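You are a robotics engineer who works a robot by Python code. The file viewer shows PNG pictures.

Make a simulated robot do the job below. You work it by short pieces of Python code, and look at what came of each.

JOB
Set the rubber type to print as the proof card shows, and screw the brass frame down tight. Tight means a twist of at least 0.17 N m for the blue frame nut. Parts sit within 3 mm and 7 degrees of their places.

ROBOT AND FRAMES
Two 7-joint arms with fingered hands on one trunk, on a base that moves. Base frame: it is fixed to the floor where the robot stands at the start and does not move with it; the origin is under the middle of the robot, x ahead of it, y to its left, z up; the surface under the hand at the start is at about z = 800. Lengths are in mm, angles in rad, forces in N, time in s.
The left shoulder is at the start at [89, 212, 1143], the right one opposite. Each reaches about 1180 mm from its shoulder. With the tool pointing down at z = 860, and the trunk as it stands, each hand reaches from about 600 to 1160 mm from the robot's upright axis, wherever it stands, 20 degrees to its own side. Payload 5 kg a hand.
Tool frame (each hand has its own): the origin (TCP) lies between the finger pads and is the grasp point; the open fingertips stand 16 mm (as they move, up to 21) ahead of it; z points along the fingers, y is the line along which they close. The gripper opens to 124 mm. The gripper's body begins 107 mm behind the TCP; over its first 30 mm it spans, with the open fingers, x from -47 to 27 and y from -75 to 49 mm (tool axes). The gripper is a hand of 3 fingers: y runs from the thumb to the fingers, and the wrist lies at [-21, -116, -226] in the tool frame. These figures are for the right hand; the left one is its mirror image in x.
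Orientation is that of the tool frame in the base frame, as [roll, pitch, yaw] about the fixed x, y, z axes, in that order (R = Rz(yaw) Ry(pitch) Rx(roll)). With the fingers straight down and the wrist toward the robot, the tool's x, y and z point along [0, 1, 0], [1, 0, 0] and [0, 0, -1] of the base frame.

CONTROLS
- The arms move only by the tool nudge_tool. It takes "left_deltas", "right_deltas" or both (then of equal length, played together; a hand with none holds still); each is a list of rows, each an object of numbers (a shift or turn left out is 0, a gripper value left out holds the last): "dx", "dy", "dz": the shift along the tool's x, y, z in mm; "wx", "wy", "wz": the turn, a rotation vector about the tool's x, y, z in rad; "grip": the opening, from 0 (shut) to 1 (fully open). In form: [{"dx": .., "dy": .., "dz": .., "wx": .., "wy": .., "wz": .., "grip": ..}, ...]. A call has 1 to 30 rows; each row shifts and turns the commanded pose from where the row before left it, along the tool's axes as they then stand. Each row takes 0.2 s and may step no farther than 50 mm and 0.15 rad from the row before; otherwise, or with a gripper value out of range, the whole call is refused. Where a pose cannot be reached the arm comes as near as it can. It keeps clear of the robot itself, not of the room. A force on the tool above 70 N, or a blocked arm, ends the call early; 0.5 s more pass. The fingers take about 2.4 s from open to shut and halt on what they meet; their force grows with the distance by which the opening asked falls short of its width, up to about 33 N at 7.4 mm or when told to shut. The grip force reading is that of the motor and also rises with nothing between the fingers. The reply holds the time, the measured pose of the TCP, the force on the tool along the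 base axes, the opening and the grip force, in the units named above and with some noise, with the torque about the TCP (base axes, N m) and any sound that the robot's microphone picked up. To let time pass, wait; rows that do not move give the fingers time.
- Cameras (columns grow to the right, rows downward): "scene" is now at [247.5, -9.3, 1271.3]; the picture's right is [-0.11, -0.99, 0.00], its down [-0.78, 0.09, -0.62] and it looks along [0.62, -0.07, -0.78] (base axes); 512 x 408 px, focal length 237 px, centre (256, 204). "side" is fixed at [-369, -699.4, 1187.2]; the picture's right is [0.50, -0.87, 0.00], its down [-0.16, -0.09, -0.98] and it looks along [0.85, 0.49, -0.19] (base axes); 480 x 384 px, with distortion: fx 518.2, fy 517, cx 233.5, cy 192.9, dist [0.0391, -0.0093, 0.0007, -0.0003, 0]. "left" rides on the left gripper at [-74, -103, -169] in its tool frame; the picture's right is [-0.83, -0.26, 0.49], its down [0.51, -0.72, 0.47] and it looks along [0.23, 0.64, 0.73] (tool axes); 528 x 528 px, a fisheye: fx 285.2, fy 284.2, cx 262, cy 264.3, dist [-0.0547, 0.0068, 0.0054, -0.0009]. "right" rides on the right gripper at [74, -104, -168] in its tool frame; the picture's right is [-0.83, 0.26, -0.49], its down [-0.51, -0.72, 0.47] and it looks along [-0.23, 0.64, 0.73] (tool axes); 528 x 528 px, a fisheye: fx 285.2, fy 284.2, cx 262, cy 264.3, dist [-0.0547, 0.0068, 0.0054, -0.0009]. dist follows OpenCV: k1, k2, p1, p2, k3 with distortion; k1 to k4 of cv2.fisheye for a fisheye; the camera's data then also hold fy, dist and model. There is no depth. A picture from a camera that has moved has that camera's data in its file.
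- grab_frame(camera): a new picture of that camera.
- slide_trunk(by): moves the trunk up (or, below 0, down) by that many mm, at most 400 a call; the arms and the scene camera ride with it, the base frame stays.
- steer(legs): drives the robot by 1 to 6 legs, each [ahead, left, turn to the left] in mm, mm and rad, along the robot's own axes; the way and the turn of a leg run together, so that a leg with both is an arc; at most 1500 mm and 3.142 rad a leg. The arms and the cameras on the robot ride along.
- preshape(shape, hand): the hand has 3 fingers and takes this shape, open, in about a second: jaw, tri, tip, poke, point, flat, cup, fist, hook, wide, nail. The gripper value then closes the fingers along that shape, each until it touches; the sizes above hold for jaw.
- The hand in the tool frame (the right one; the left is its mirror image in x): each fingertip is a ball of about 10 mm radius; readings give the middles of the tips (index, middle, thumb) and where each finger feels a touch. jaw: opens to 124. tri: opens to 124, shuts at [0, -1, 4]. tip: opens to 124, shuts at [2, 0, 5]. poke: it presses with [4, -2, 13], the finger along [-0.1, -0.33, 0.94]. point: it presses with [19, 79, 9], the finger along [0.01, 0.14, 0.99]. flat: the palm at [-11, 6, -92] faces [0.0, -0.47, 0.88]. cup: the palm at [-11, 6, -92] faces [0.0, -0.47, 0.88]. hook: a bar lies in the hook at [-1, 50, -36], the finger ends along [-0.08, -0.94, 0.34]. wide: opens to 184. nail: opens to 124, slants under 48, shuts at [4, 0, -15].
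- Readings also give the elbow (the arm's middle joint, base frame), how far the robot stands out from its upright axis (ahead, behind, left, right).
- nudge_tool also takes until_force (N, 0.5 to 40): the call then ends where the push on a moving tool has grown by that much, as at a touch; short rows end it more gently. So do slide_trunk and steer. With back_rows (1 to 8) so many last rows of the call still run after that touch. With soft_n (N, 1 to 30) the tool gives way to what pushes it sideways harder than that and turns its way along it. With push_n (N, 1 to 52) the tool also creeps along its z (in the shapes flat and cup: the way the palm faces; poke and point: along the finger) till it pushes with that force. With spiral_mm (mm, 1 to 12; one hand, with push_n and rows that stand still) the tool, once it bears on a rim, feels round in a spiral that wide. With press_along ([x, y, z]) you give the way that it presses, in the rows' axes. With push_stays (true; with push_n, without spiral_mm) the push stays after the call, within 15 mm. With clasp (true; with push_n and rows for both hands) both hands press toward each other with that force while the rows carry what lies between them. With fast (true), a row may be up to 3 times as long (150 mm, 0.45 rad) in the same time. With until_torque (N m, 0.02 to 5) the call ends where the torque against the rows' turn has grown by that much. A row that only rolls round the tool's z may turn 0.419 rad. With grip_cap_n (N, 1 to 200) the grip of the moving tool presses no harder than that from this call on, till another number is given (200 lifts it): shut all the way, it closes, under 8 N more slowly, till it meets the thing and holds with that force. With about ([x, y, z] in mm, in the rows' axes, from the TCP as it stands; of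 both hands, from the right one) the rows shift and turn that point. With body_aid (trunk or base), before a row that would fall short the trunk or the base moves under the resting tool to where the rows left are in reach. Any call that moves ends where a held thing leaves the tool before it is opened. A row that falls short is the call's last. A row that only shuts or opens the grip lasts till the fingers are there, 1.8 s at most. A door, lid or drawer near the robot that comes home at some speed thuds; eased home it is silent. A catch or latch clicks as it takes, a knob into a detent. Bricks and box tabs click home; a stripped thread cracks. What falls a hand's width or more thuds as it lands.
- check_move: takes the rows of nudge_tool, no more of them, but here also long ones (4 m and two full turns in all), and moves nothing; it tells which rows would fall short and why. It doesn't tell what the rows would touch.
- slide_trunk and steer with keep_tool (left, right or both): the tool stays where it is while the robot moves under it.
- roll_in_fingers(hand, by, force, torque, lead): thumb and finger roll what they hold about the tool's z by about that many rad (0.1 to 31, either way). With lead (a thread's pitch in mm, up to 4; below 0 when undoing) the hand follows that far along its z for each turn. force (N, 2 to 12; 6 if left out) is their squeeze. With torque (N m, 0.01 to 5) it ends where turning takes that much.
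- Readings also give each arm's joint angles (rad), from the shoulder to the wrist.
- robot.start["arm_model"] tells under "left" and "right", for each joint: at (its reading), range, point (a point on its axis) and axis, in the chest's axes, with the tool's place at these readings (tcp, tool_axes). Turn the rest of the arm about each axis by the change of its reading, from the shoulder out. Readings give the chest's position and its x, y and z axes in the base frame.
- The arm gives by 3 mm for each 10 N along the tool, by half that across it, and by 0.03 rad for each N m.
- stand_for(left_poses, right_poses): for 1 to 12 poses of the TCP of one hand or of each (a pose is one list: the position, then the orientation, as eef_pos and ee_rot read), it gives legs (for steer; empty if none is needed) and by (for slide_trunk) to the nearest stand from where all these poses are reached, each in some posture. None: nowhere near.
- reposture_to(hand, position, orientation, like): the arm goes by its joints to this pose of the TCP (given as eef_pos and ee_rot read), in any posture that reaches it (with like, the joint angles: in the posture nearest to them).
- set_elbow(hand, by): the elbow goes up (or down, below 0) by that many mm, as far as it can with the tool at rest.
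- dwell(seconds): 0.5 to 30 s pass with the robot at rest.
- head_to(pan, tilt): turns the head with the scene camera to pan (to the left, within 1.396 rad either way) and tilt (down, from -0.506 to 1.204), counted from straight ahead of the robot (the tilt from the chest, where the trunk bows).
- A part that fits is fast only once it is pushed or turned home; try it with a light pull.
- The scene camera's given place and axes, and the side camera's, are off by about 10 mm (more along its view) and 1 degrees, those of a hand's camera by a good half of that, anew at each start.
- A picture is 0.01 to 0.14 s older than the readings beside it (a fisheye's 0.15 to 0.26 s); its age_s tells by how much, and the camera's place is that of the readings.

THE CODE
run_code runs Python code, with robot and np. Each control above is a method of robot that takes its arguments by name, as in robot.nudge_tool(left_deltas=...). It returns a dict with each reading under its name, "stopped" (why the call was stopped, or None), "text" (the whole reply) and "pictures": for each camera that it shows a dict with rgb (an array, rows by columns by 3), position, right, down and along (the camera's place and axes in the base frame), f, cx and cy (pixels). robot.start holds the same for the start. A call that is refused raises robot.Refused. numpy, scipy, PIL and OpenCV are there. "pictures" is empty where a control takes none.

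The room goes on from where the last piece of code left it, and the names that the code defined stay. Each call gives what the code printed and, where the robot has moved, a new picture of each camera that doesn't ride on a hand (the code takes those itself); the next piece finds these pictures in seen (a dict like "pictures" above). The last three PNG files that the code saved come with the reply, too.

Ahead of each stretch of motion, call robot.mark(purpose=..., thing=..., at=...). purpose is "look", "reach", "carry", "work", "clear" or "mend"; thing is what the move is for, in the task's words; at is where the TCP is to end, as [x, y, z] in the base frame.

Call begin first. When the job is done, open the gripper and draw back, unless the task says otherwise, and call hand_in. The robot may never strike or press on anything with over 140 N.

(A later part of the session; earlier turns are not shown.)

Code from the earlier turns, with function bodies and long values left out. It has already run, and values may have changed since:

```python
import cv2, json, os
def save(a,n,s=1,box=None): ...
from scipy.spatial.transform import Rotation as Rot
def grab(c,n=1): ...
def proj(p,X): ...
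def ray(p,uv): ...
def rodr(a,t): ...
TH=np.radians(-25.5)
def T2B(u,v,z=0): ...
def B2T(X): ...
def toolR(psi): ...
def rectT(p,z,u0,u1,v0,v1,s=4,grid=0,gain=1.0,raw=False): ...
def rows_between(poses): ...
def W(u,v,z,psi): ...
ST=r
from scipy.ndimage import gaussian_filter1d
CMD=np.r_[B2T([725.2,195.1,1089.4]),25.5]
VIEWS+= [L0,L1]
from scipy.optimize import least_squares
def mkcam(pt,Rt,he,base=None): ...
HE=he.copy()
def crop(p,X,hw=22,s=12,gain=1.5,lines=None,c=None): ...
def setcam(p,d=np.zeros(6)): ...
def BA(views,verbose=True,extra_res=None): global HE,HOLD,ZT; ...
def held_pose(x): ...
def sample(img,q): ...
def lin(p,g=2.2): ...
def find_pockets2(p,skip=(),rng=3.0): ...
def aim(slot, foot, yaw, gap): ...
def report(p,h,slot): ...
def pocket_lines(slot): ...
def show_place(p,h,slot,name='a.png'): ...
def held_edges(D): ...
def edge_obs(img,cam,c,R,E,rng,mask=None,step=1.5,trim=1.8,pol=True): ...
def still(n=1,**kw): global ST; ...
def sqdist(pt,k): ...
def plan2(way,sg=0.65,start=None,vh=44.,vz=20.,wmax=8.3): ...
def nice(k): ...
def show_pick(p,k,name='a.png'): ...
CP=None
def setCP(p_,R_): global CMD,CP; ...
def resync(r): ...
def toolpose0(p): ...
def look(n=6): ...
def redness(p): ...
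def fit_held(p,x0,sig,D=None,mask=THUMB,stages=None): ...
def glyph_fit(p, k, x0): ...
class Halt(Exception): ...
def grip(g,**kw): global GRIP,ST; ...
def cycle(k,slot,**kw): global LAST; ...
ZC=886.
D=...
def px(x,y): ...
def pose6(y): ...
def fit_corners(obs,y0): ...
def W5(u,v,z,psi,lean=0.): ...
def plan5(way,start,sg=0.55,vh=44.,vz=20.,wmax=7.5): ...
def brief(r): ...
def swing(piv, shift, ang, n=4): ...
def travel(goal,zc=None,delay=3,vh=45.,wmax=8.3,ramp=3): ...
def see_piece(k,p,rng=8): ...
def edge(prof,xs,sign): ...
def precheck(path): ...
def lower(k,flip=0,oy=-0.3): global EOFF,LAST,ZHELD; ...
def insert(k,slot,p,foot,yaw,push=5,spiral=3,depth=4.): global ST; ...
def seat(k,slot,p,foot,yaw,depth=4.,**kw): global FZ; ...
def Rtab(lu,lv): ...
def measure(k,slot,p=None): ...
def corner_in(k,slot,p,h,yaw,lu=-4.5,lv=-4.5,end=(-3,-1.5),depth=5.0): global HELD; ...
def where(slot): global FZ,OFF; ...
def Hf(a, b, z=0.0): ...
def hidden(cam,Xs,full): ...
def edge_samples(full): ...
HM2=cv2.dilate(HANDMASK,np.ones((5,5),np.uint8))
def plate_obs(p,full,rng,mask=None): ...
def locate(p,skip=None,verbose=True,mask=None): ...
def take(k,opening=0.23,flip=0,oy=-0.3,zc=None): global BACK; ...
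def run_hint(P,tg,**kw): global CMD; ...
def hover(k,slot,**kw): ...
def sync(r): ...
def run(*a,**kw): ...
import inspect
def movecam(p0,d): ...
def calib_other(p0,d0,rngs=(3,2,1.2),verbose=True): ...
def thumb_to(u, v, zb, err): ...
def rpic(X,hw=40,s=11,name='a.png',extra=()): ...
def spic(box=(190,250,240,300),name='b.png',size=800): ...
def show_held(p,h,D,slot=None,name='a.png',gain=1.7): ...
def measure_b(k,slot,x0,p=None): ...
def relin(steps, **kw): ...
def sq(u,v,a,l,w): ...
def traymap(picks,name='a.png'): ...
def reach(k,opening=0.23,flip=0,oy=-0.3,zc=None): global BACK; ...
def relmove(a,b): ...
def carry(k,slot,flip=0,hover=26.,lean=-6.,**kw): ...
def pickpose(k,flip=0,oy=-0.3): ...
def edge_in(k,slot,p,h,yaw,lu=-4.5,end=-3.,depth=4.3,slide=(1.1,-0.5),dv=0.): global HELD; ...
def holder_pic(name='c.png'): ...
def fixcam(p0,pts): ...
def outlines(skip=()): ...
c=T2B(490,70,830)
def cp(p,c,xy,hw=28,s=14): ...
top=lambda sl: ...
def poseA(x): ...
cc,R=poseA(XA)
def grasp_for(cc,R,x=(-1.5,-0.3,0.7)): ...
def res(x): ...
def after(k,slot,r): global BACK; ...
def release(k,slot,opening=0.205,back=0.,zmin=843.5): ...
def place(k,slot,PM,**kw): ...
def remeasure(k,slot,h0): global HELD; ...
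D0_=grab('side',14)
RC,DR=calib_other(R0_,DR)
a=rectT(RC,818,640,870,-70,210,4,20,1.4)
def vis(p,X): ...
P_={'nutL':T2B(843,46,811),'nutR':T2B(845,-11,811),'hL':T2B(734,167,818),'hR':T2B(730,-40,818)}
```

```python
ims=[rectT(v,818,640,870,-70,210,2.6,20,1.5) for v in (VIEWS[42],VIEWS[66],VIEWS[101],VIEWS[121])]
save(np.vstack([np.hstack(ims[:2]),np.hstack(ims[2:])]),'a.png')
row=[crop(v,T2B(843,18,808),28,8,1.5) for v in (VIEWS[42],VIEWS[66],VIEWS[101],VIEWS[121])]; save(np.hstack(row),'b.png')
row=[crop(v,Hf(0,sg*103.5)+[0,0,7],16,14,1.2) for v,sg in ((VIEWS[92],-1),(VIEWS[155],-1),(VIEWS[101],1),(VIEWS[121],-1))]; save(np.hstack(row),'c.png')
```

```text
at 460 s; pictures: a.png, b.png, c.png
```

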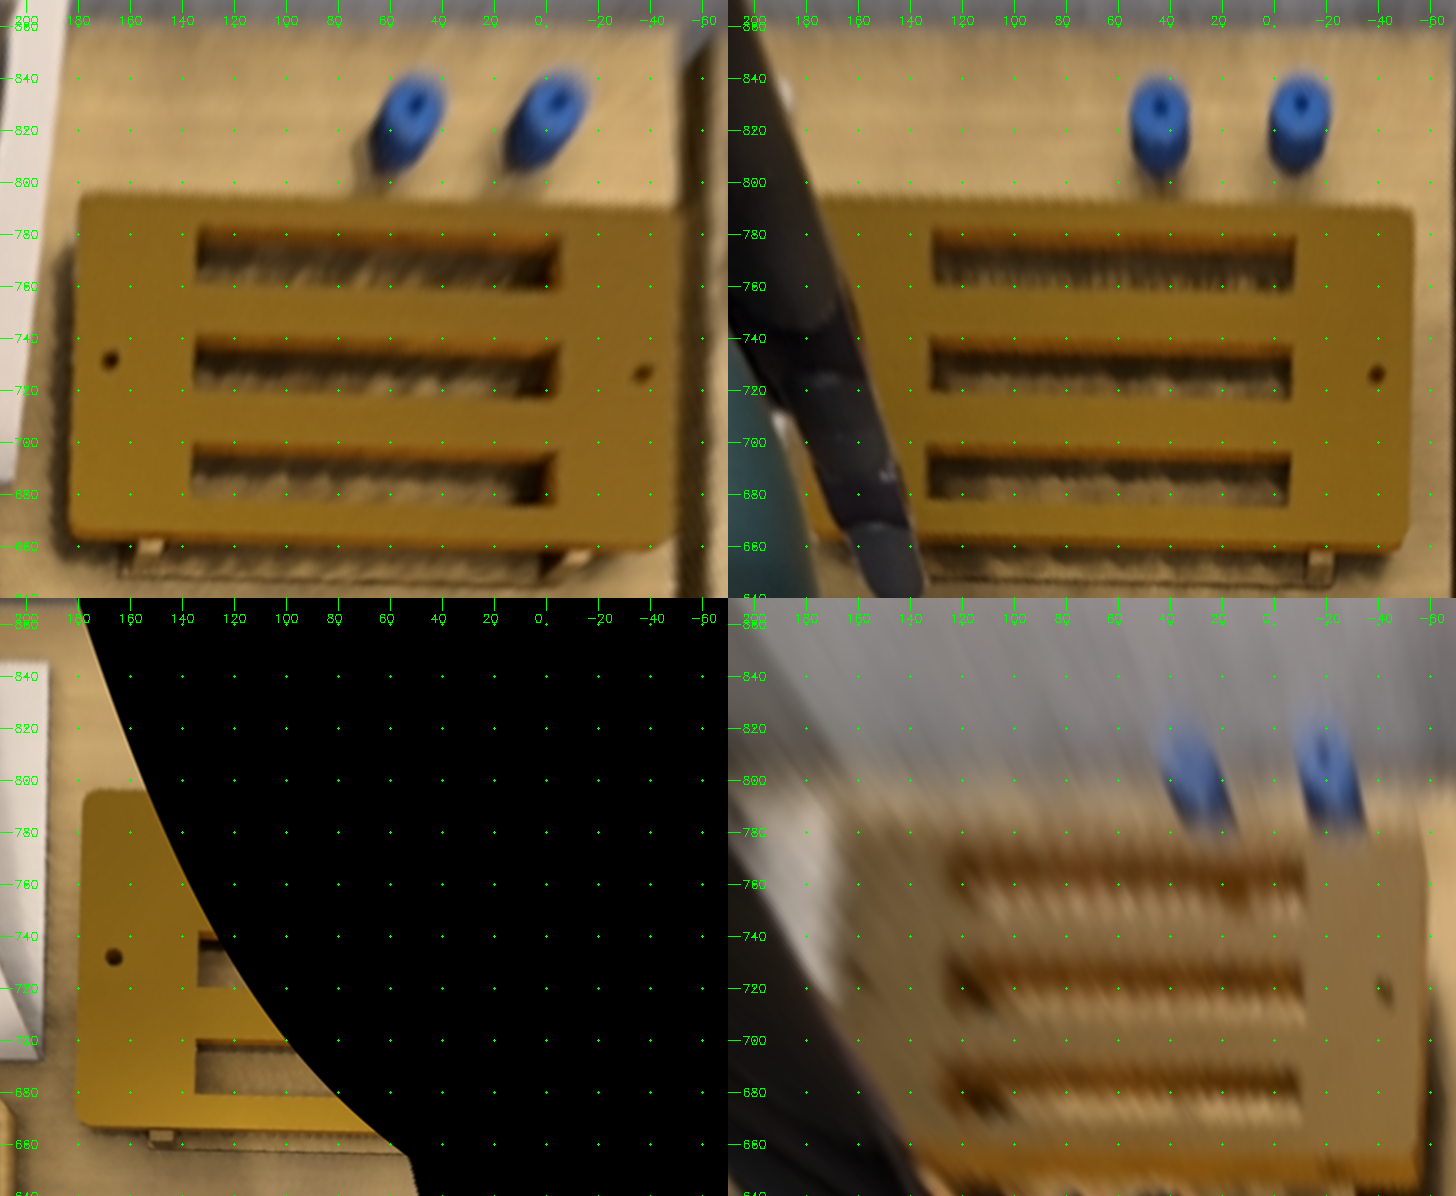

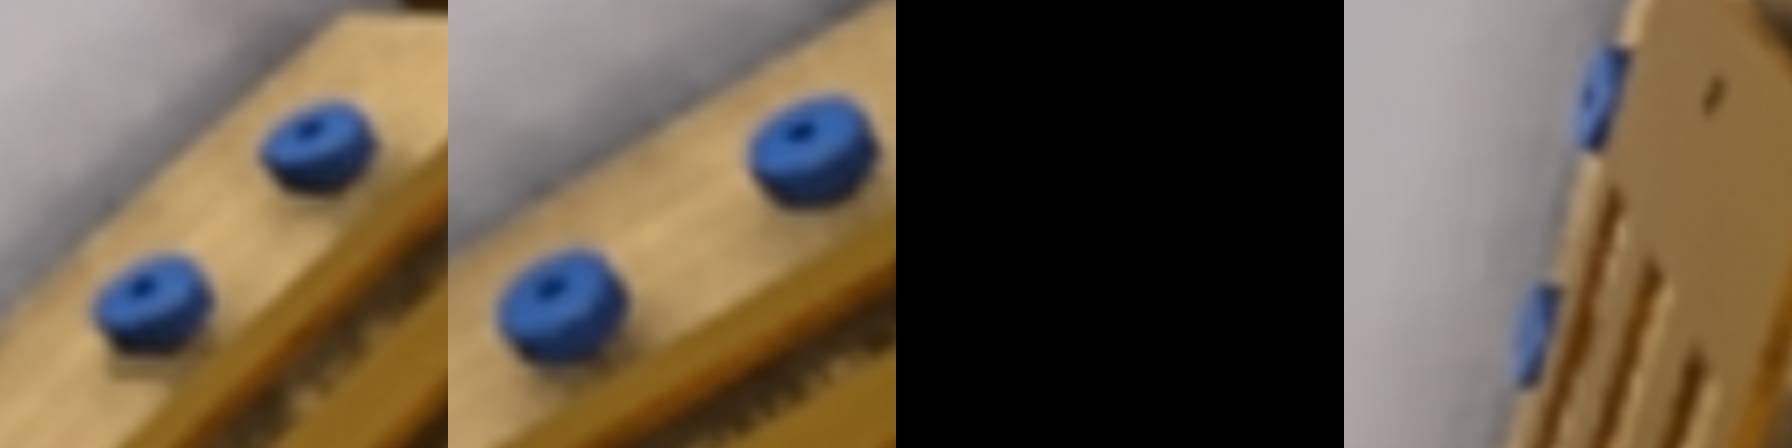

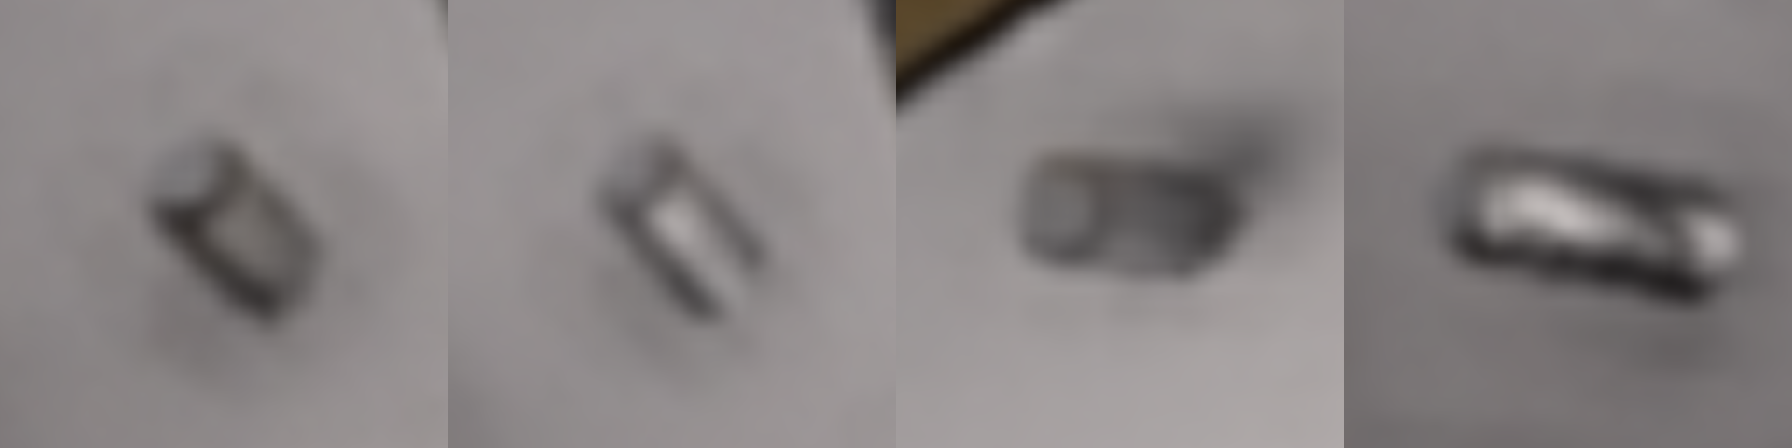

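```python
def blob(p,X,rad=3.0,srch=3.5,ch=None):
    g=p['f32'].astype(np.float32); g=g.mean(2) if ch is None else g[...,ch]
    q=proj(p,X); s=6; hw=9
    M=np.array([[s,0,(hw-q[0])*s],[0,s,(hw-q[1])*s]],float); im=cv2.warpAffine(g,M,(2*hw*s,2*hw*s),flags=cv2.INTER_CUBIC)
    d=cv2.GaussianBlur(im,(0,0),s*2.2)-cv2.GaussianBlur(im,(0,0),s*0.8); yy,xx=np.mgrid[:2*hw*s,:2*hw*s]
    d2=np.where(np.hypot(xx-hw*s,yy-hw*s)<srch*s,d,-99); i=np.unravel_index(d2.argmax(),d.shape)
    w=np.clip(d-0.4*d[i],0,None)*(np.hypot(xx-i[1],yy-i[0])<rad*s)
    return q-hw+np.array([(w*xx).sum(),(w*yy).sum()])/max(w.sum(),1e-9)/s,d[i]
good=[v for i,v in enumerate(VIEWS) if 'tool' in v and (len(v.get('pk',()))>=6 or i in(100,101,102,120)) and i>=40]
def triang(X0,views,ch=None,srch=3.5,thr=3,wR=4):
    X=np.array(X0)
    for it in range(2):
        ob=[(v,blob(v,X,srch=srch if it==0 else 2.5,ch=ch)) for v in views if v is RC or vis(v,X)]; ob=[(v,b[0]) for v,b in ob if b[1]>thr]
        f=lambda X:np.concatenate([(proj(v,X)-q)*(wR if v is RC else 1) for v,q in ob])
        s=least_squares(f,X,loss='soft_l1',f_scale=0.3); X=s.x
    return X,len(ob),np.median(np.abs(s.fun)),(proj(RC,X)-blob(RC,X,ch=ch)[0]).round(2)
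PT={}
for k,X0,ch in (('hL',T2B(733,166.5,816),0),('hR',T2B(729,-39.5,816),0),('nutL',T2B(842,45,811),2),('nutR',T2B(844,-10,811),2)):
    o=triang(X0,good+[RC],ch); PT[k]=o[0]; o2=triang(X0,good,ch); print(k,B2T(o[0]).round(1),o[1:],'| left only',B2T(o2[0]).round(1),o2[1:])
```

```text
hL [733.8 166.8 815.4] (16, np.float64(0.21463906763624152), array([-0.02,  0.89])) | left only [733.3 166.5 815.6] (15, np.float64(0.20095688273561052), array([-0.21,  1.06]))
hR [729.3 -40.6 815.1] (77, np.float64(0.12107175123460934), array([-0.51,  0.59])) | left only [728.6 -40.5 815.4] (76, np.float64(0.12099757783595066), array([-0.82,  0.76]))
nutL [841.5  44.2 811.4] (48, np.float64(0.21156022947778297), array([-0.31,  1.08])) | left only [839.9  44.  812. ] (47, np.float64(0.18445578839212118), array([-0.83,  1.39]))
nutR [842.5 -12.3 811.5] (66, np.float64(0.1656159282392764), array([-0.65,  1.15])) | left only [840.9 -12.3 812.1] (65, np.float64(0.1517001473904429), array([-1.15,  1.45]))
at 460 s; pictures: none, as the robot has not moved
```

```python
FD=dict(w=132.,l=236.,sw=21.6,sl=142.5,pitch=42.,t=4.)
def frame_edges(D=FD,step=6.):
    # point (a along the short side, b along the long side), normal out of the brass
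    E=[]
    for sg in (1,-1):
        E+=[(sg*D['w']/2,b,sg,0,0) for b in np.arange(-108,108.1,step)]
        E+=[(a,sg*D['l']/2,0,sg,1) for a in np.arange(-54,54.1,step)]
        for i in(-1,0,1):
            E+=[(i*D['pitch']+sg*D['sw']/2,b,-sg,0,2) for b in np.arange(-60,60.1,step)]
            E+=[(i*D['pitch']+a,sg*D['sl']/2,0,-sg,3) for a in (-5,0,5)]
    return np.array(E,float)
def brassness(p):
    f=(p['f32'].astype(np.float32)/255)**2.2; y=(f[...,0]+f[...,1])/2
    return y,f
def frame_obs(p,c,R,rng,mask=None,D=FD):
    E=frame_edges(D); Nl=np.c_[E[:,2:4],np.zeros(len(E))]; Xl=np.c_[E[:,:2],np.zeros(len(E))]
    camL=R.T@(p['position']-c); facing=((camL-Xl)*Nl).sum(1)>0; Xl[facing,2]=-D['t']
    X=c+Xl@R.T; N=Nl@R.T; T=np.cross(N,R[:,2]); q=proj(p,X)
    ok=(np.hypot(q[:,0]-262,q[:,1]-264)<285)&(q.min(1)>5)&(q.max(1)<522)
    if mask is not None: ok[ok]&=mask[q[ok,1].astype(int),q[ok,0].astype(int)]==0
    idx=np.where(ok)[0]; f=p['f32'].astype(np.float32); out=[]; ts=np.arange(-rng-2.5,rng+2.51,0.25)
    lin_=(f/255)**2.2*255
    for n in idx:
        t=proj(p,X[n]+T[n]*0.1)-q[n]; t/=np.linalg.norm(t); nr=np.array([-t[1],t[0]]); nr*=np.sign((proj(p,X[n]+N[n]*0.1)-q[n])@nr)
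        pr=sample(f,q[n]+ts[:,None,None]*nr+np.array([-1.2,0,1.2])[None,:,None]*t).mean(1)
        s=np.log((pr[:,2]+6)/(pr[:,1]+6)); g=np.gradient(gaussian_filter1d(s,1.5))*4
        gw=g*np.exp(-0.5*(ts/(rng*1.0))**2); pk=[i for i in range(6,len(ts)-6) if g[i]>=g[i-1] and g[i]>g[i+1] and g[i]>0.07]
        if not pk: continue
        i=max(pk,key=lambda i:gw[i]); a=max(i-8,0); b=min(i+8,len(ts)-1)
        if s[a]>-0.75: continue
        L=(pr/255)**2.2; dv=L[b]-L[a]; u=((L[a:b+1]-L[a])@dv)/(dv@dv); t0=ts[b]-np.trapezoid(np.clip(u,0,1),ts[a:b+1])
        out.append((n,q[n]+nr*t0,nr))
    if not out: return None
    n=np.array([o[0] for o in out]); return dict(n=n,facing=facing[n],Q=np.array([o[1] for o in out]),N=np.array([o[2] for o in out]))
def frame_res(p,o,c,R,D=FD):
    E=frame_edges(D)[o['n']]; Xl=np.c_[E[:,:2],-D['t']*o['facing']]
    return ((proj(p,c+Xl@R.T)-o['Q'])*o['N']).sum(1)
def fpose(x): return T2B(*x[:3]),rodr(np.array([0,0,1.]),TH)@Rot.from_euler('xyz',x[3:6],degrees=True).as_matrix()
def frame_lines(c,R,D=FD,z=0):
    box=lambda a0,a1,b:[c+R@np.array([a,bb,z]) for (a_,b_),(a2,b2) in zip([(a0,-b),(a0,b),(a1,b),(a1,-b)],[(a0,b),(a1,b),(a1,-b),(a0,-b)]) for a,bb in np.linspace((a_,b_),(a2,b2),12)]
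    return [box(-D['w']/2,D['w']/2,D['l']/2)]+[box(i*D['pitch']-D['sw']/2,i*D['pitch']+D['sw']/2,D['sl']/2) for i in(-1,0,1)]+[[c+R@np.array([3.3*np.cos(a),sg*103.5+3.3*np.sin(a),z]) for a in np.linspace(0,6.29,14)] for sg in(1,-1)]
vs=[RC]+[VIEWS[i] for i in (42,43,56,66,67,82,87,100,101)]; y=np.r_[731,63,815.7,-1.27,132,236,21.6,142.5,42,4,np.zeros(3*len(vs))]
def unpack(y):
    D=dict(zip(('w','l','sw','sl','pitch','t'),y[4:10])); return fpose([y[0],y[1],y[2],0,0,y[3]]),D,[movecam(v,np.r_[0,0,0,y[10+3*i:13+3*i]*1e-3]) for i,v in enumerate(vs)]
for rng in (2,1.2,1):
    (c,R),D,cams=unpack(y); O=[frame_obs(v,c,R,rng,None if i==0 else HM2,D) for i,v in enumerate(cams)]
    def res(y):
        (c,R),D,cams=unpack(y); e=np.concatenate([frame_res(v,o,c,R,D)*(2 if i==0 else 1) for i,(v,o) in enumerate(zip(cams,O)) if o])/0.3
        return np.r_[np.sign(e)*np.sqrt(np.log1p(e**2)),y[10:]/np.r_[[3]*3,[0.7]*(len(y)-13)]]
    s=least_squares(res,y); y=s.x; print(y[:10].round(2),[len(o['n']) if o else 0 for o in O],np.median(np.abs(s.fun)).round(2),y[10:13].round(1))
(c,R),D,cams=unpack(y); save(np.hstack([crop(cams[0],c,90,5,1.4,frame_lines(c,R,D)),crop(cams[4],c,90,5,1.4,frame_lines(c,R,D))]),'a.png')
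```

```text
code155:31: RuntimeWarning: invalid value encountered in power
  L=(pr/255)**2.2; dv=L[b]-L[a]; u=((L[a:b+1]-L[a])@dv)/(dv@dv); t0=ts[b]-np.trapezoid(np.clip(u,0,1),ts[a:b+1])
Traceback (most recent call last):
  File "code155", line 50, in <module>
    s=least_squares(res,y); y=s.x; print(y[:10].round(2),[len(o['n']) if o else 0 for o in O],np.median(np.abs(s.fun)).round(2),y[10:13].round(1))
ValueError: Residuals are not finite in the initial point.
at 460 s; pictures: none, as the robot has not moved
```

```python
exec(inspect.getsource(frame_obs).replace(".mean(1)\n",".mean(1).clip(0.5,None)\n"))
y=np.r_[731,63,815.7,-1.27,132,236,21.6,142.5,42,4,np.zeros(3*len(vs))]
for rng in (2,1.2,1):
    (c,R),D,cams=unpack(y); O=[frame_obs(v,c,R,rng,None if i==0 else HM2,D) for i,v in enumerate(cams)]
    s=least_squares(res,y); y=s.x; print(y[:10].round(2),[len(o['n']) if o else 0 for o in O],np.median(np.abs(s.fun)).round(2),y[10:13].round(1))
(c,R),D,cams=unpack(y); save(np.hstack([crop(cams[0],c,90,5,1.4,frame_lines(c,R,D)),crop(cams[4],c,90,5,1.4,frame_lines(c,R,D))]),'a.png')
```

```text
[731.86  62.99 816.07  -1.35 130.23 235.56  22.81 143.55  42.3    5.13] [256, 253, 233, 217, 228, 225, 146, 118, 67, 57] 0.73 [-0.5  2.4 -3. ]
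[731.65  63.06 815.99  -1.31 129.82 235.47  21.94 143.37  42.39   4.44] [256, 252, 234, 211, 227, 222, 144, 116, 66, 57] 0.71 [-1.3  1.6 -1. ]
[731.75  63.06 815.93  -1.32 130.24 235.49  21.92 143.29  42.47   4.03] [256, 252, 230, 208, 226, 224, 144, 116, 67, 57] 0.68 [-1.4  1.6 -1.2]
at 460 s; pictures: a.png
```

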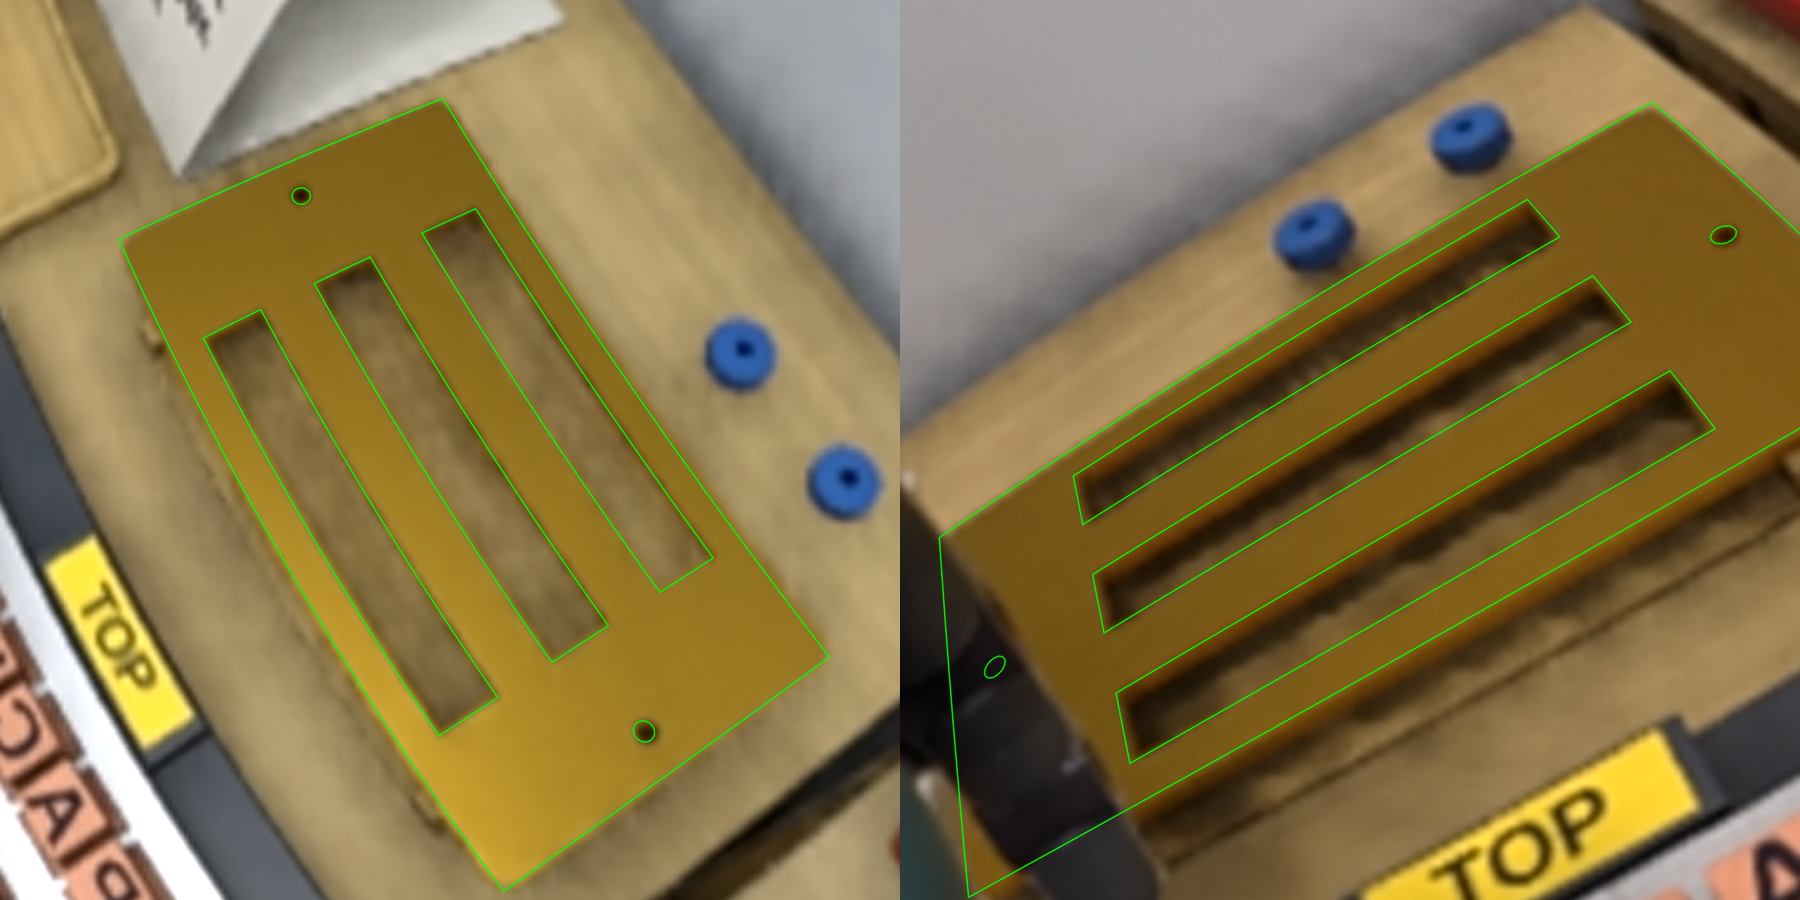

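```python
FR=np.array([731.0,63.0,816.,0,0,-1.32]); FD.update(w=131.,l=236.,sw=21.7,sl=143.,pitch=42.,t=4.)
goal=np.r_[FR[0]+1.5,FR[1]-2.0,858.,-1.3]
robot.mark(purpose='reach',thing='brass frame',at=list(T2B(FR[0],FR[1]-1.5,817)))
path=travel(goal,ZC-4,2)
path=np.vstack([path[:1],path[:1]+(path[1]-path[0])*[1,1,0.5,1],path[1:2]+[0,0,3,0],path[2:]])
rv=Rot.from_matrix(CP[1]@toolR(CMD[3]).T).as_rotvec(); fr=[1,1,1,0.6,0.25,0.05]+[0]*60
P=[(W(*w)[0],Rot.from_rotvec(rv*fr[i]).as_matrix()@W(*w)[1]) for i,w in enumerate(path)]
print(robot.check_move(left_deltas=rows_between([CP]+P[1:]))['text'])
r=run([w if i>5 else P[i] for i,w in enumerate(path)])
if r['stopped']: raise Halt('stopped')
r=robot.preshape(shape='wide',hand='left'); ST=r; GRIP=1.; print(brief(r),r['left_fingertips'])
p=look(8); setcam(p); c,R=fpose(FR)
save(crop(p,None,264,1.9,1.4,frame_lines(c,R),c=(264,264)),'a.png'); holder_pic()
```

```text
every row is in reach
left fingertips at the last pose, as now bent (base frame): [[709.0, -271.0, 851.0], [691.0, -246.0, 916.0], [667.0, -248.0, 852.0]]
t 463.3 meas [731.5  62.2 856. ] psi -1.0 tilt [-0.4 -0.1] | cmd [732.5  61.  858.   -1.3] | F [ 0.3 -0.2  0.6] gap 27.6 gf 0.1 elbow [ 338.  422. 1151.] stop  {}
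t 464.2 meas [731.7  61.9 855.8] psi -0.8 tilt [-0.1 -0.1] | cmd [732.5  61.  858.   -1. ] | F [0.4 0.5 0.4] gap 175.0 gf 0.0 elbow [ 338.  422. 1151.] stop  [[-8.4, 99.2, -16.8], [14.5, 93.1, -14.5], [0.4, -102.1, -16.9]]
at 464 s; pictures: scene, side, a.png, c.png
```

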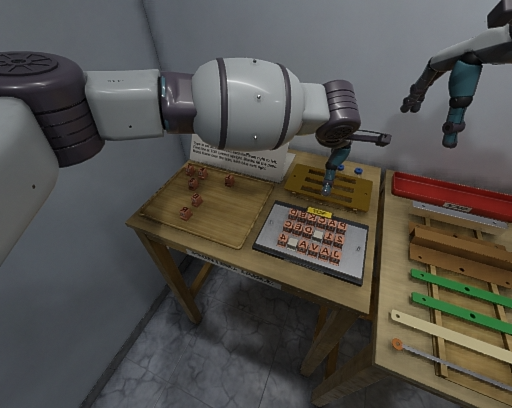

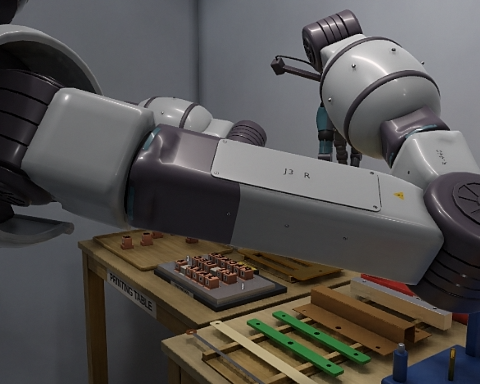

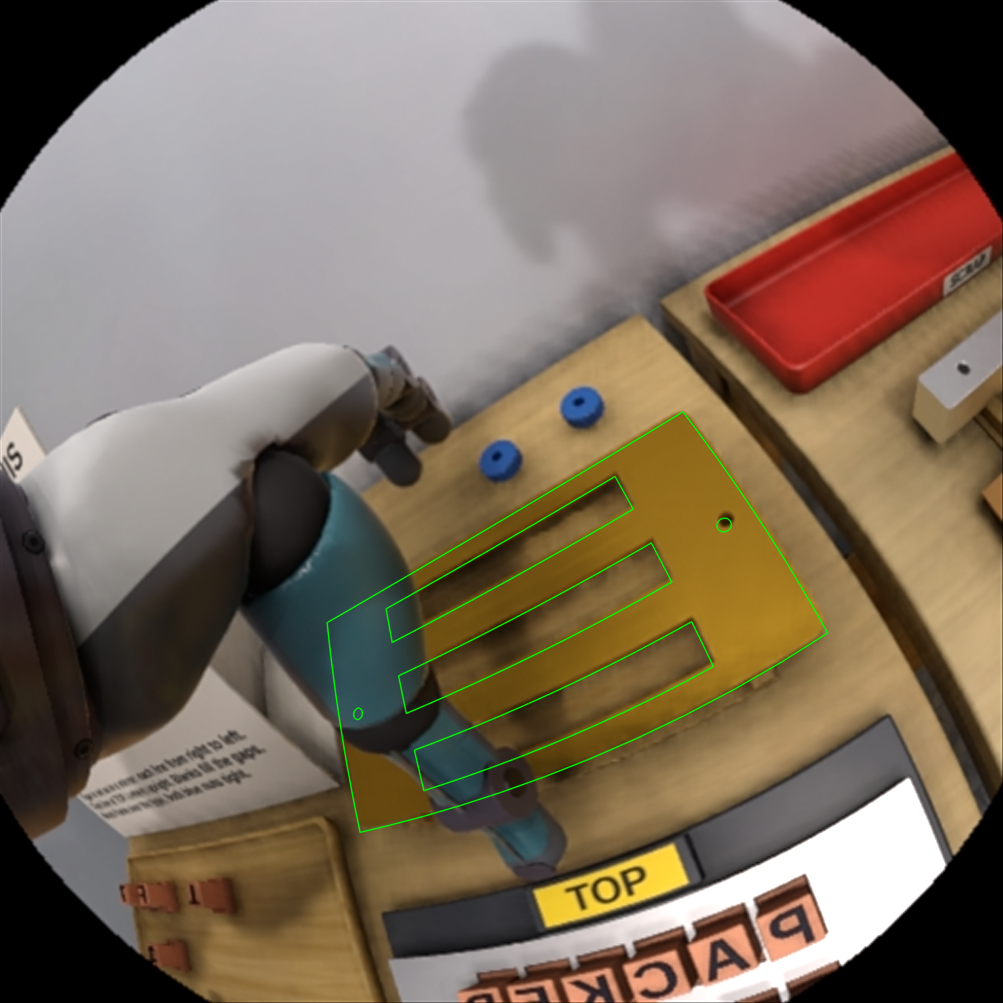

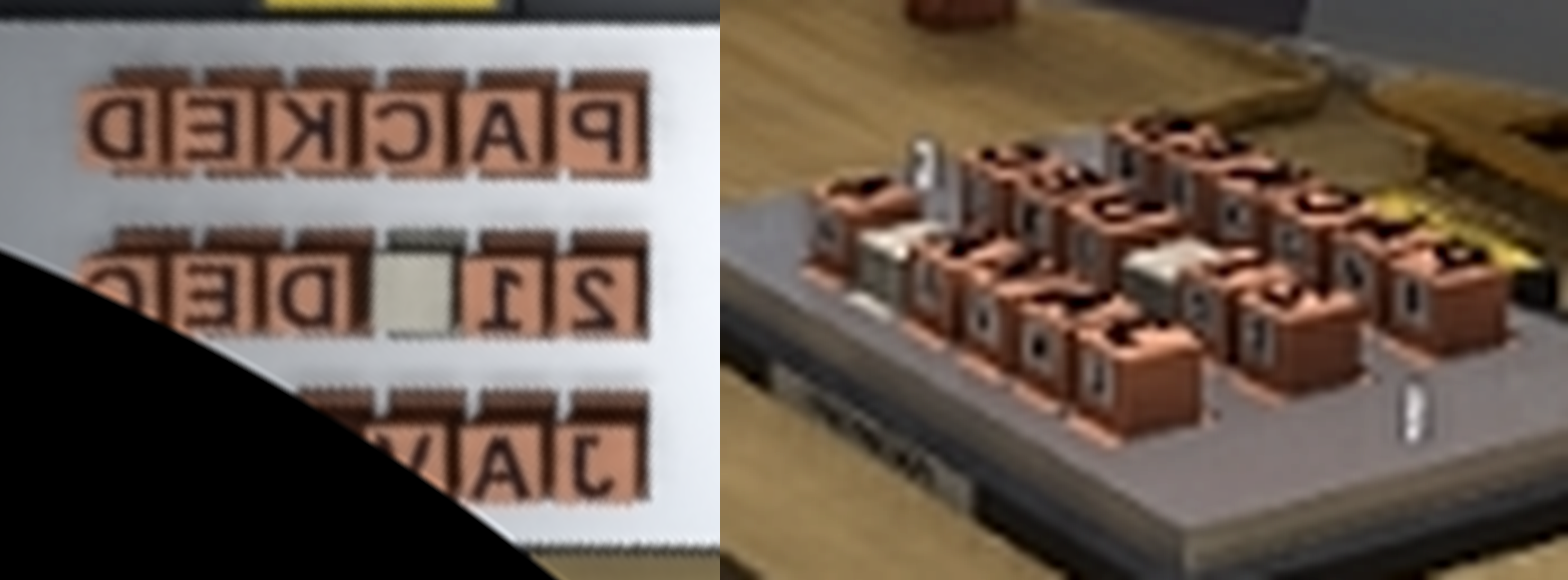

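```python
def fit_frame(p,c,R,mask=None,sig=(4,4,4,2,2,2),rngs=(3,1.5,1.)):
    d=np.zeros(6); sig=np.array(sig,float)
    po=lambda d:(c+d[:3],Rot.from_rotvec(np.radians(d[3:])).as_matrix()@R)
    for rng in rngs:
        o=frame_obs(p,*po(d),rng,mask)
        def res(d):
            e=frame_res(p,o,*po(d))/0.3; return np.r_[np.sign(e)*np.sqrt(np.log1p(e**2)),d/sig]
        s=least_squares(res,d); d=s.x
    return po(d),len(o['n']),np.median(np.abs(frame_res(p,o,*po(d)))),o
def fdesc(c,R):
    Rt_=rodr(np.array([0,0,1.]),-TH)@R; return np.r_[B2T(c),Rot.from_matrix(Rt_).as_euler('xyz',degrees=True)].round(2)
c,R=fpose(FR); (c1,R1),n,med,o=fit_frame(p,c,R,sig=(4,4,2,0.3,0.3,1)); print(fdesc(c1,R1),n,med)
pt,Rt=p['tool']; e=B2T((pt-CP[0])+(c-c1)); print('true-cmd',e.round(1))
tg=np.array([FR[0]-e[0]*0.8,FR[1]-1.5-e[1]*0.8,834.,-1.3]); c0=CMD.copy()
r=run([c0]+[c0+(tg-c0)*np.array([min(1,2*f),min(1,2*f),f,min(1,2*f)]) for f in (0.1,0.35,0.65,0.9,1.)],{0:0.79})
print(r['left_fingertips'])
p=look(8); setcam(p); (c1,R1),n,med,o=fit_frame(p,c,R,sig=(4,4,2,0.3,0.3,1)); print(fdesc(c1,R1),n,med)
pt,Rt=p['tool']; print('frame in tool',(Rt.T@(c1-pt)).round(1))
save(crop(p,None,150,3.6,1.4,frame_lines(c1,R1),c=(290,330)),'a.png')
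```

```text
[732.74  61.54 816.45   0.12  -0.36  -1.33] 195 0.25295400799639134
true-cmd [-2.1  1.9 -1.6]
t 465.8 meas [732.3  62.1 832.4] psi -1.4 tilt [0.1 0.1] | cmd [732.7  60.  834.   -1.3] | F [ 1.  -0.2  0. ] gap 147.7 gf 6.3 elbow [ 340.  422. 1135.] stop  {}
[[-8.4, 82.8, -1.5], [15.0, 83.0, -0.6], [0.5, -86.4, -6.2]]
[732.93  60.93 816.39   0.11  -0.06  -1.21] 189 0.2617876266724103
frame in tool [-0.1  0.4 16.8]
at 466 s; pictures: scene, side, a.png
```

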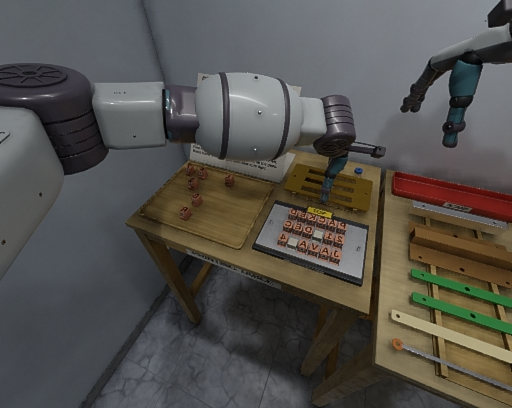

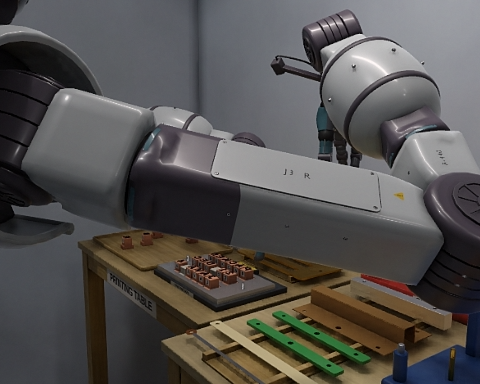

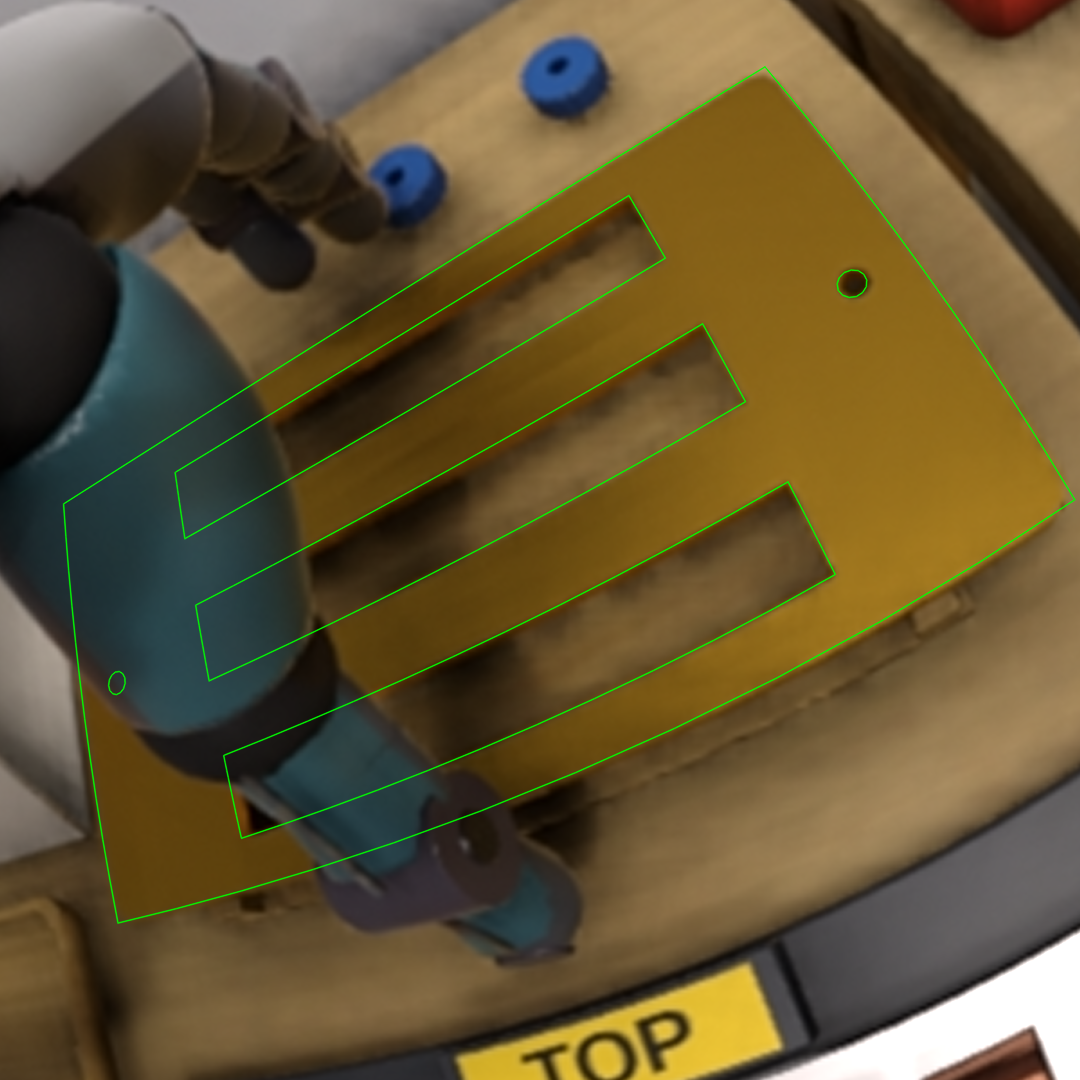

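```python
cam=mkcam(np.zeros(3),np.eye(3),HE)
def ontoolx(q,x):
    d=ray(cam,q); d=d[1] if isinstance(d,tuple) else d; d=np.array(d).reshape(3); o=cam['position']; return o+d*(x-o[0])/d[0]
f=lambda xy:np.array([290,330])-150+np.array(xy)/3.6
for nm,xy,x in (('thumb IP disc',(478,845),-11),('thumb tip end',(545,955),-5),('thumb MP',(300,700),-14),('index tip',(355,215),-14),('index DIP',(300,175),-17)):
    print(nm,ontoolx(f(xy),x).round(1))
pt,Rt=p['tool']; L=[]
for t_ in r['left_fingertips']:
    c_=pt+Rt@np.array(t_); v_=c_-p['position']; v_/=np.linalg.norm(v_); a_=np.cross(v_,[0,0,1.]); a_/=np.linalg.norm(a_); b_=np.cross(v_,a_)
    L.append([c_+10*(a_*np.cos(k)+b_*np.sin(k)) for k in np.linspace(0,6.29,25)])
R_=movecam(grab('right',8),DR)
save(np.hstack([crop(p,None,45,8,1.8,L,c=(230,235)),crop(p,None,45,8,1.8,L,c=(275,420))]),'a.png')
save(crop(R_,T2B(731,63,830),110,5,1.5,L),'b.png'); spic((235,225,315,285),'c.png',1000)
```

```text
thumb IP disc [-11.  -81.7 -33.2]
thumb tip end [  -5.  -100.2   -9.6]
thumb MP [-14.  -65.6 -73.9]
index tip [-14.   69.6 -10.4]
index DIP [-17.   55.4 -41.2]
at 466 s; pictures: a.png, b.png, c.png
```

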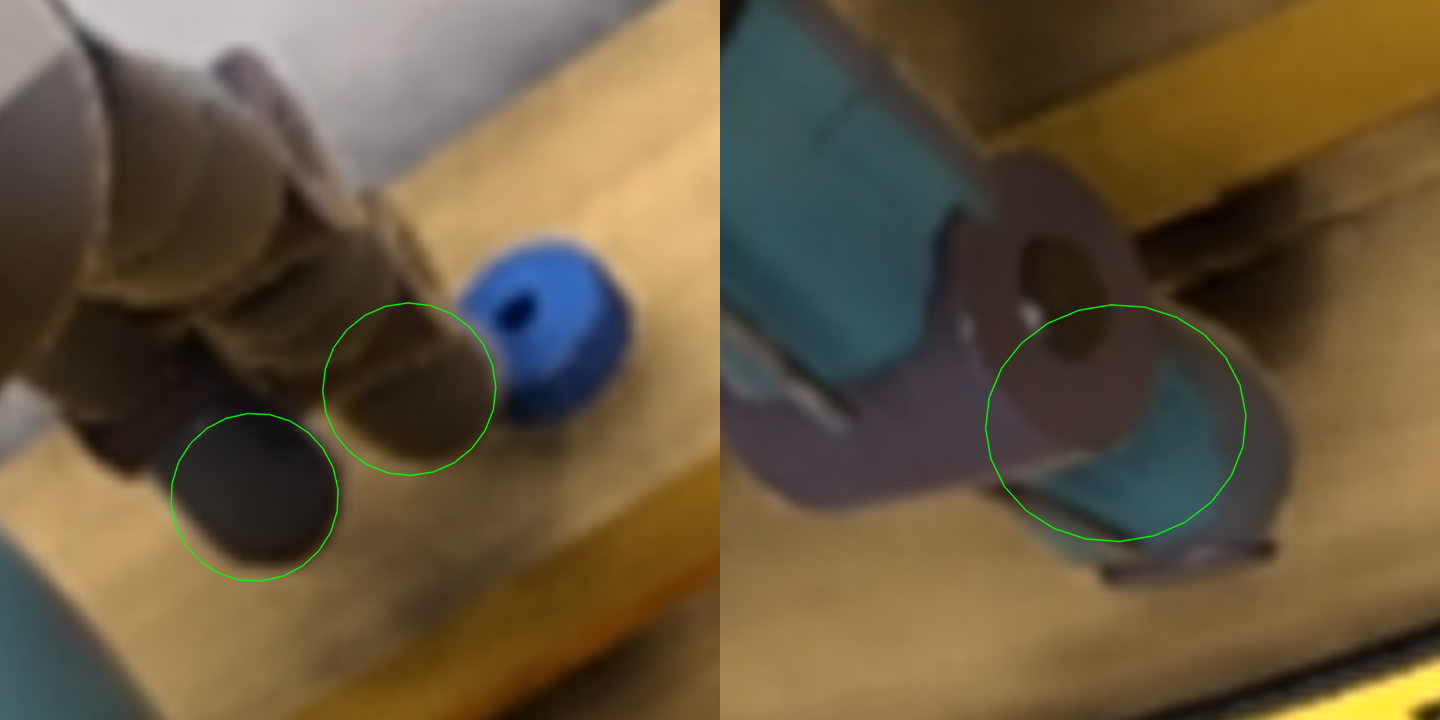

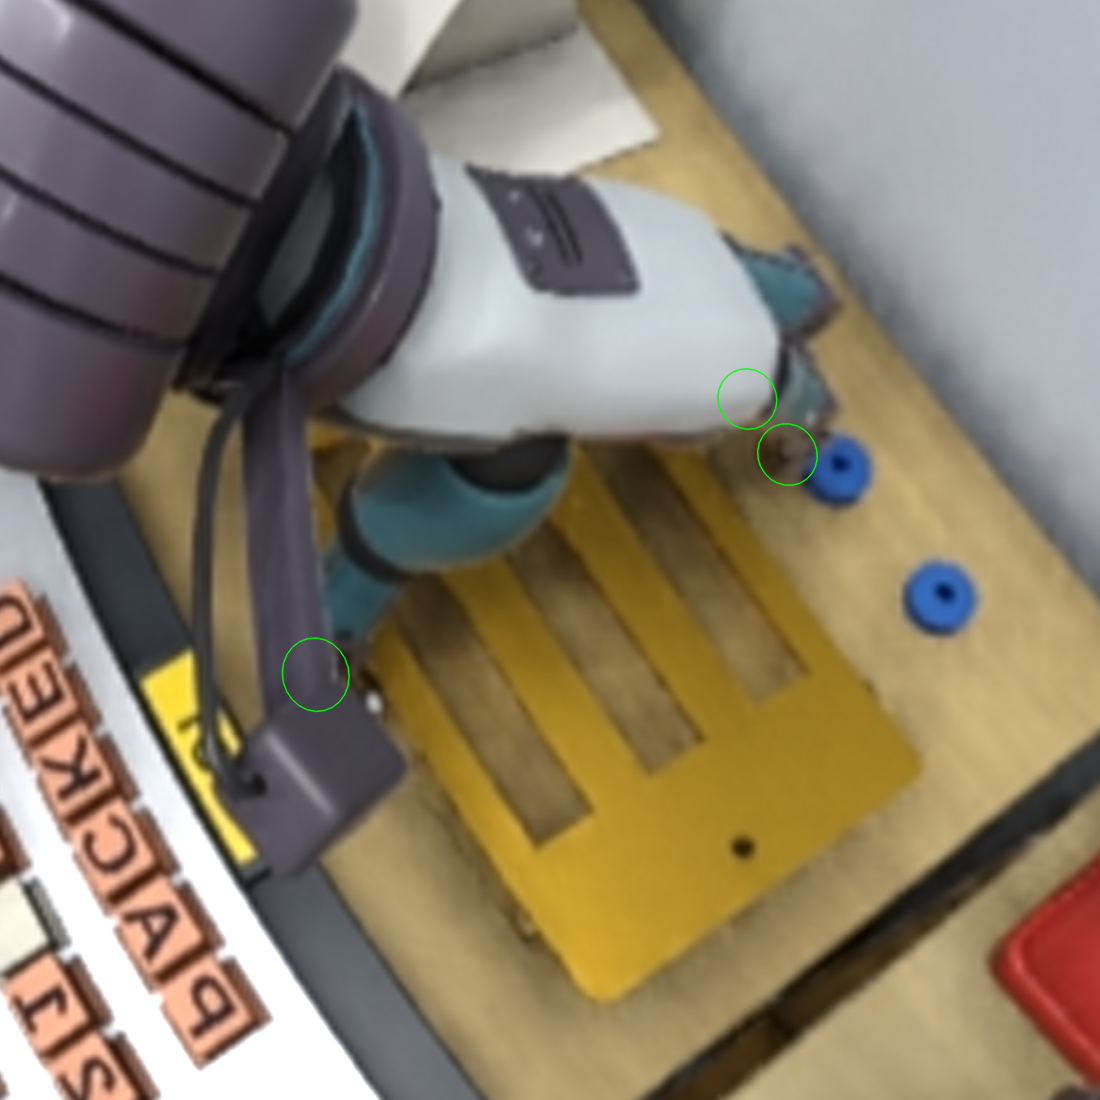

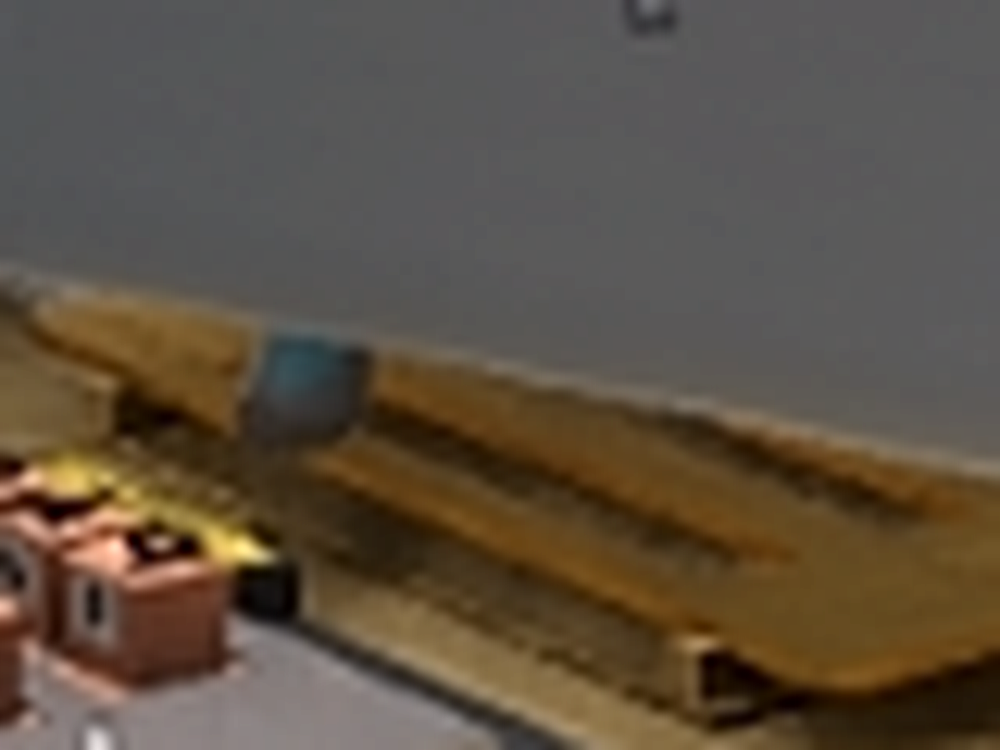

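```python
c0=CMD.copy(); tg=c0+np.array([1.2,-1.4,-16.3,0])
P=[CP]+[W5(*(c0+(tg-c0)*np.array([min(1,2*f),min(1,2*f),f,0])),-0.7*min(1,2*f)) for f in (0.12,0.4,0.7,0.92,1.)]
r=run(P,{0:0.76},until_force=4); print(r['left_fingertips'])
MW=np.zeros((528,528),np.uint8); cv2.fillPoly(MW,[np.array([[0,150],[200,170],[250,230],[255,262],[215,275],[232,350],[262,385],[305,420],[305,455],[255,455],[160,400],[140,360],[0,420]])],1)
p=look(8); setcam(p); (c1,R1),n,med,o=fit_frame(p,*fpose([732.9,61,816.4,0,0,-1.3]),MW,sig=(4,4,2,0.3,0.3,1)); print(fdesc(c1,R1),n,med)
pt,Rt=p['tool']; print('frame in tool',(Rt.T@(c1-pt)).round(1),'tips from frame top',[(R1.T@(pt+Rt@np.array(t_)-c1)).round(1).tolist() for t_ in r['left_fingertips']])
save(crop(p,None,150,3.6,1.4,frame_lines(c1,R1),c=(290,330)),'a.png')
```

```text
t 467.3 meas [735.3  61.1 814.7] psi -1.4 tilt [ 0.9 -0.3] | cmd [733.9  58.6 817.7  -1.3] | F [ 0.6  0.8 -0.8] gap 140.0 gf 0.0 elbow [ 338.  420. 1124.] stop  {}
[[-8.3, 79.2, -0.3], [16.1, 79.6, 0.4], [0.1, -80.7, -2.7]]
[735.25  62.42 813.63   0.26  -0.22  -1.2 ] 148 0.23540199453416288
frame in tool [ 1.5 -0.   1.3] tips from frame top [[79.2, -10.0, 2.5], [79.6, 14.4, 1.7], [-80.7, -1.2, 3.1]]
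at 467 s; pictures: scene, side, a.png
```

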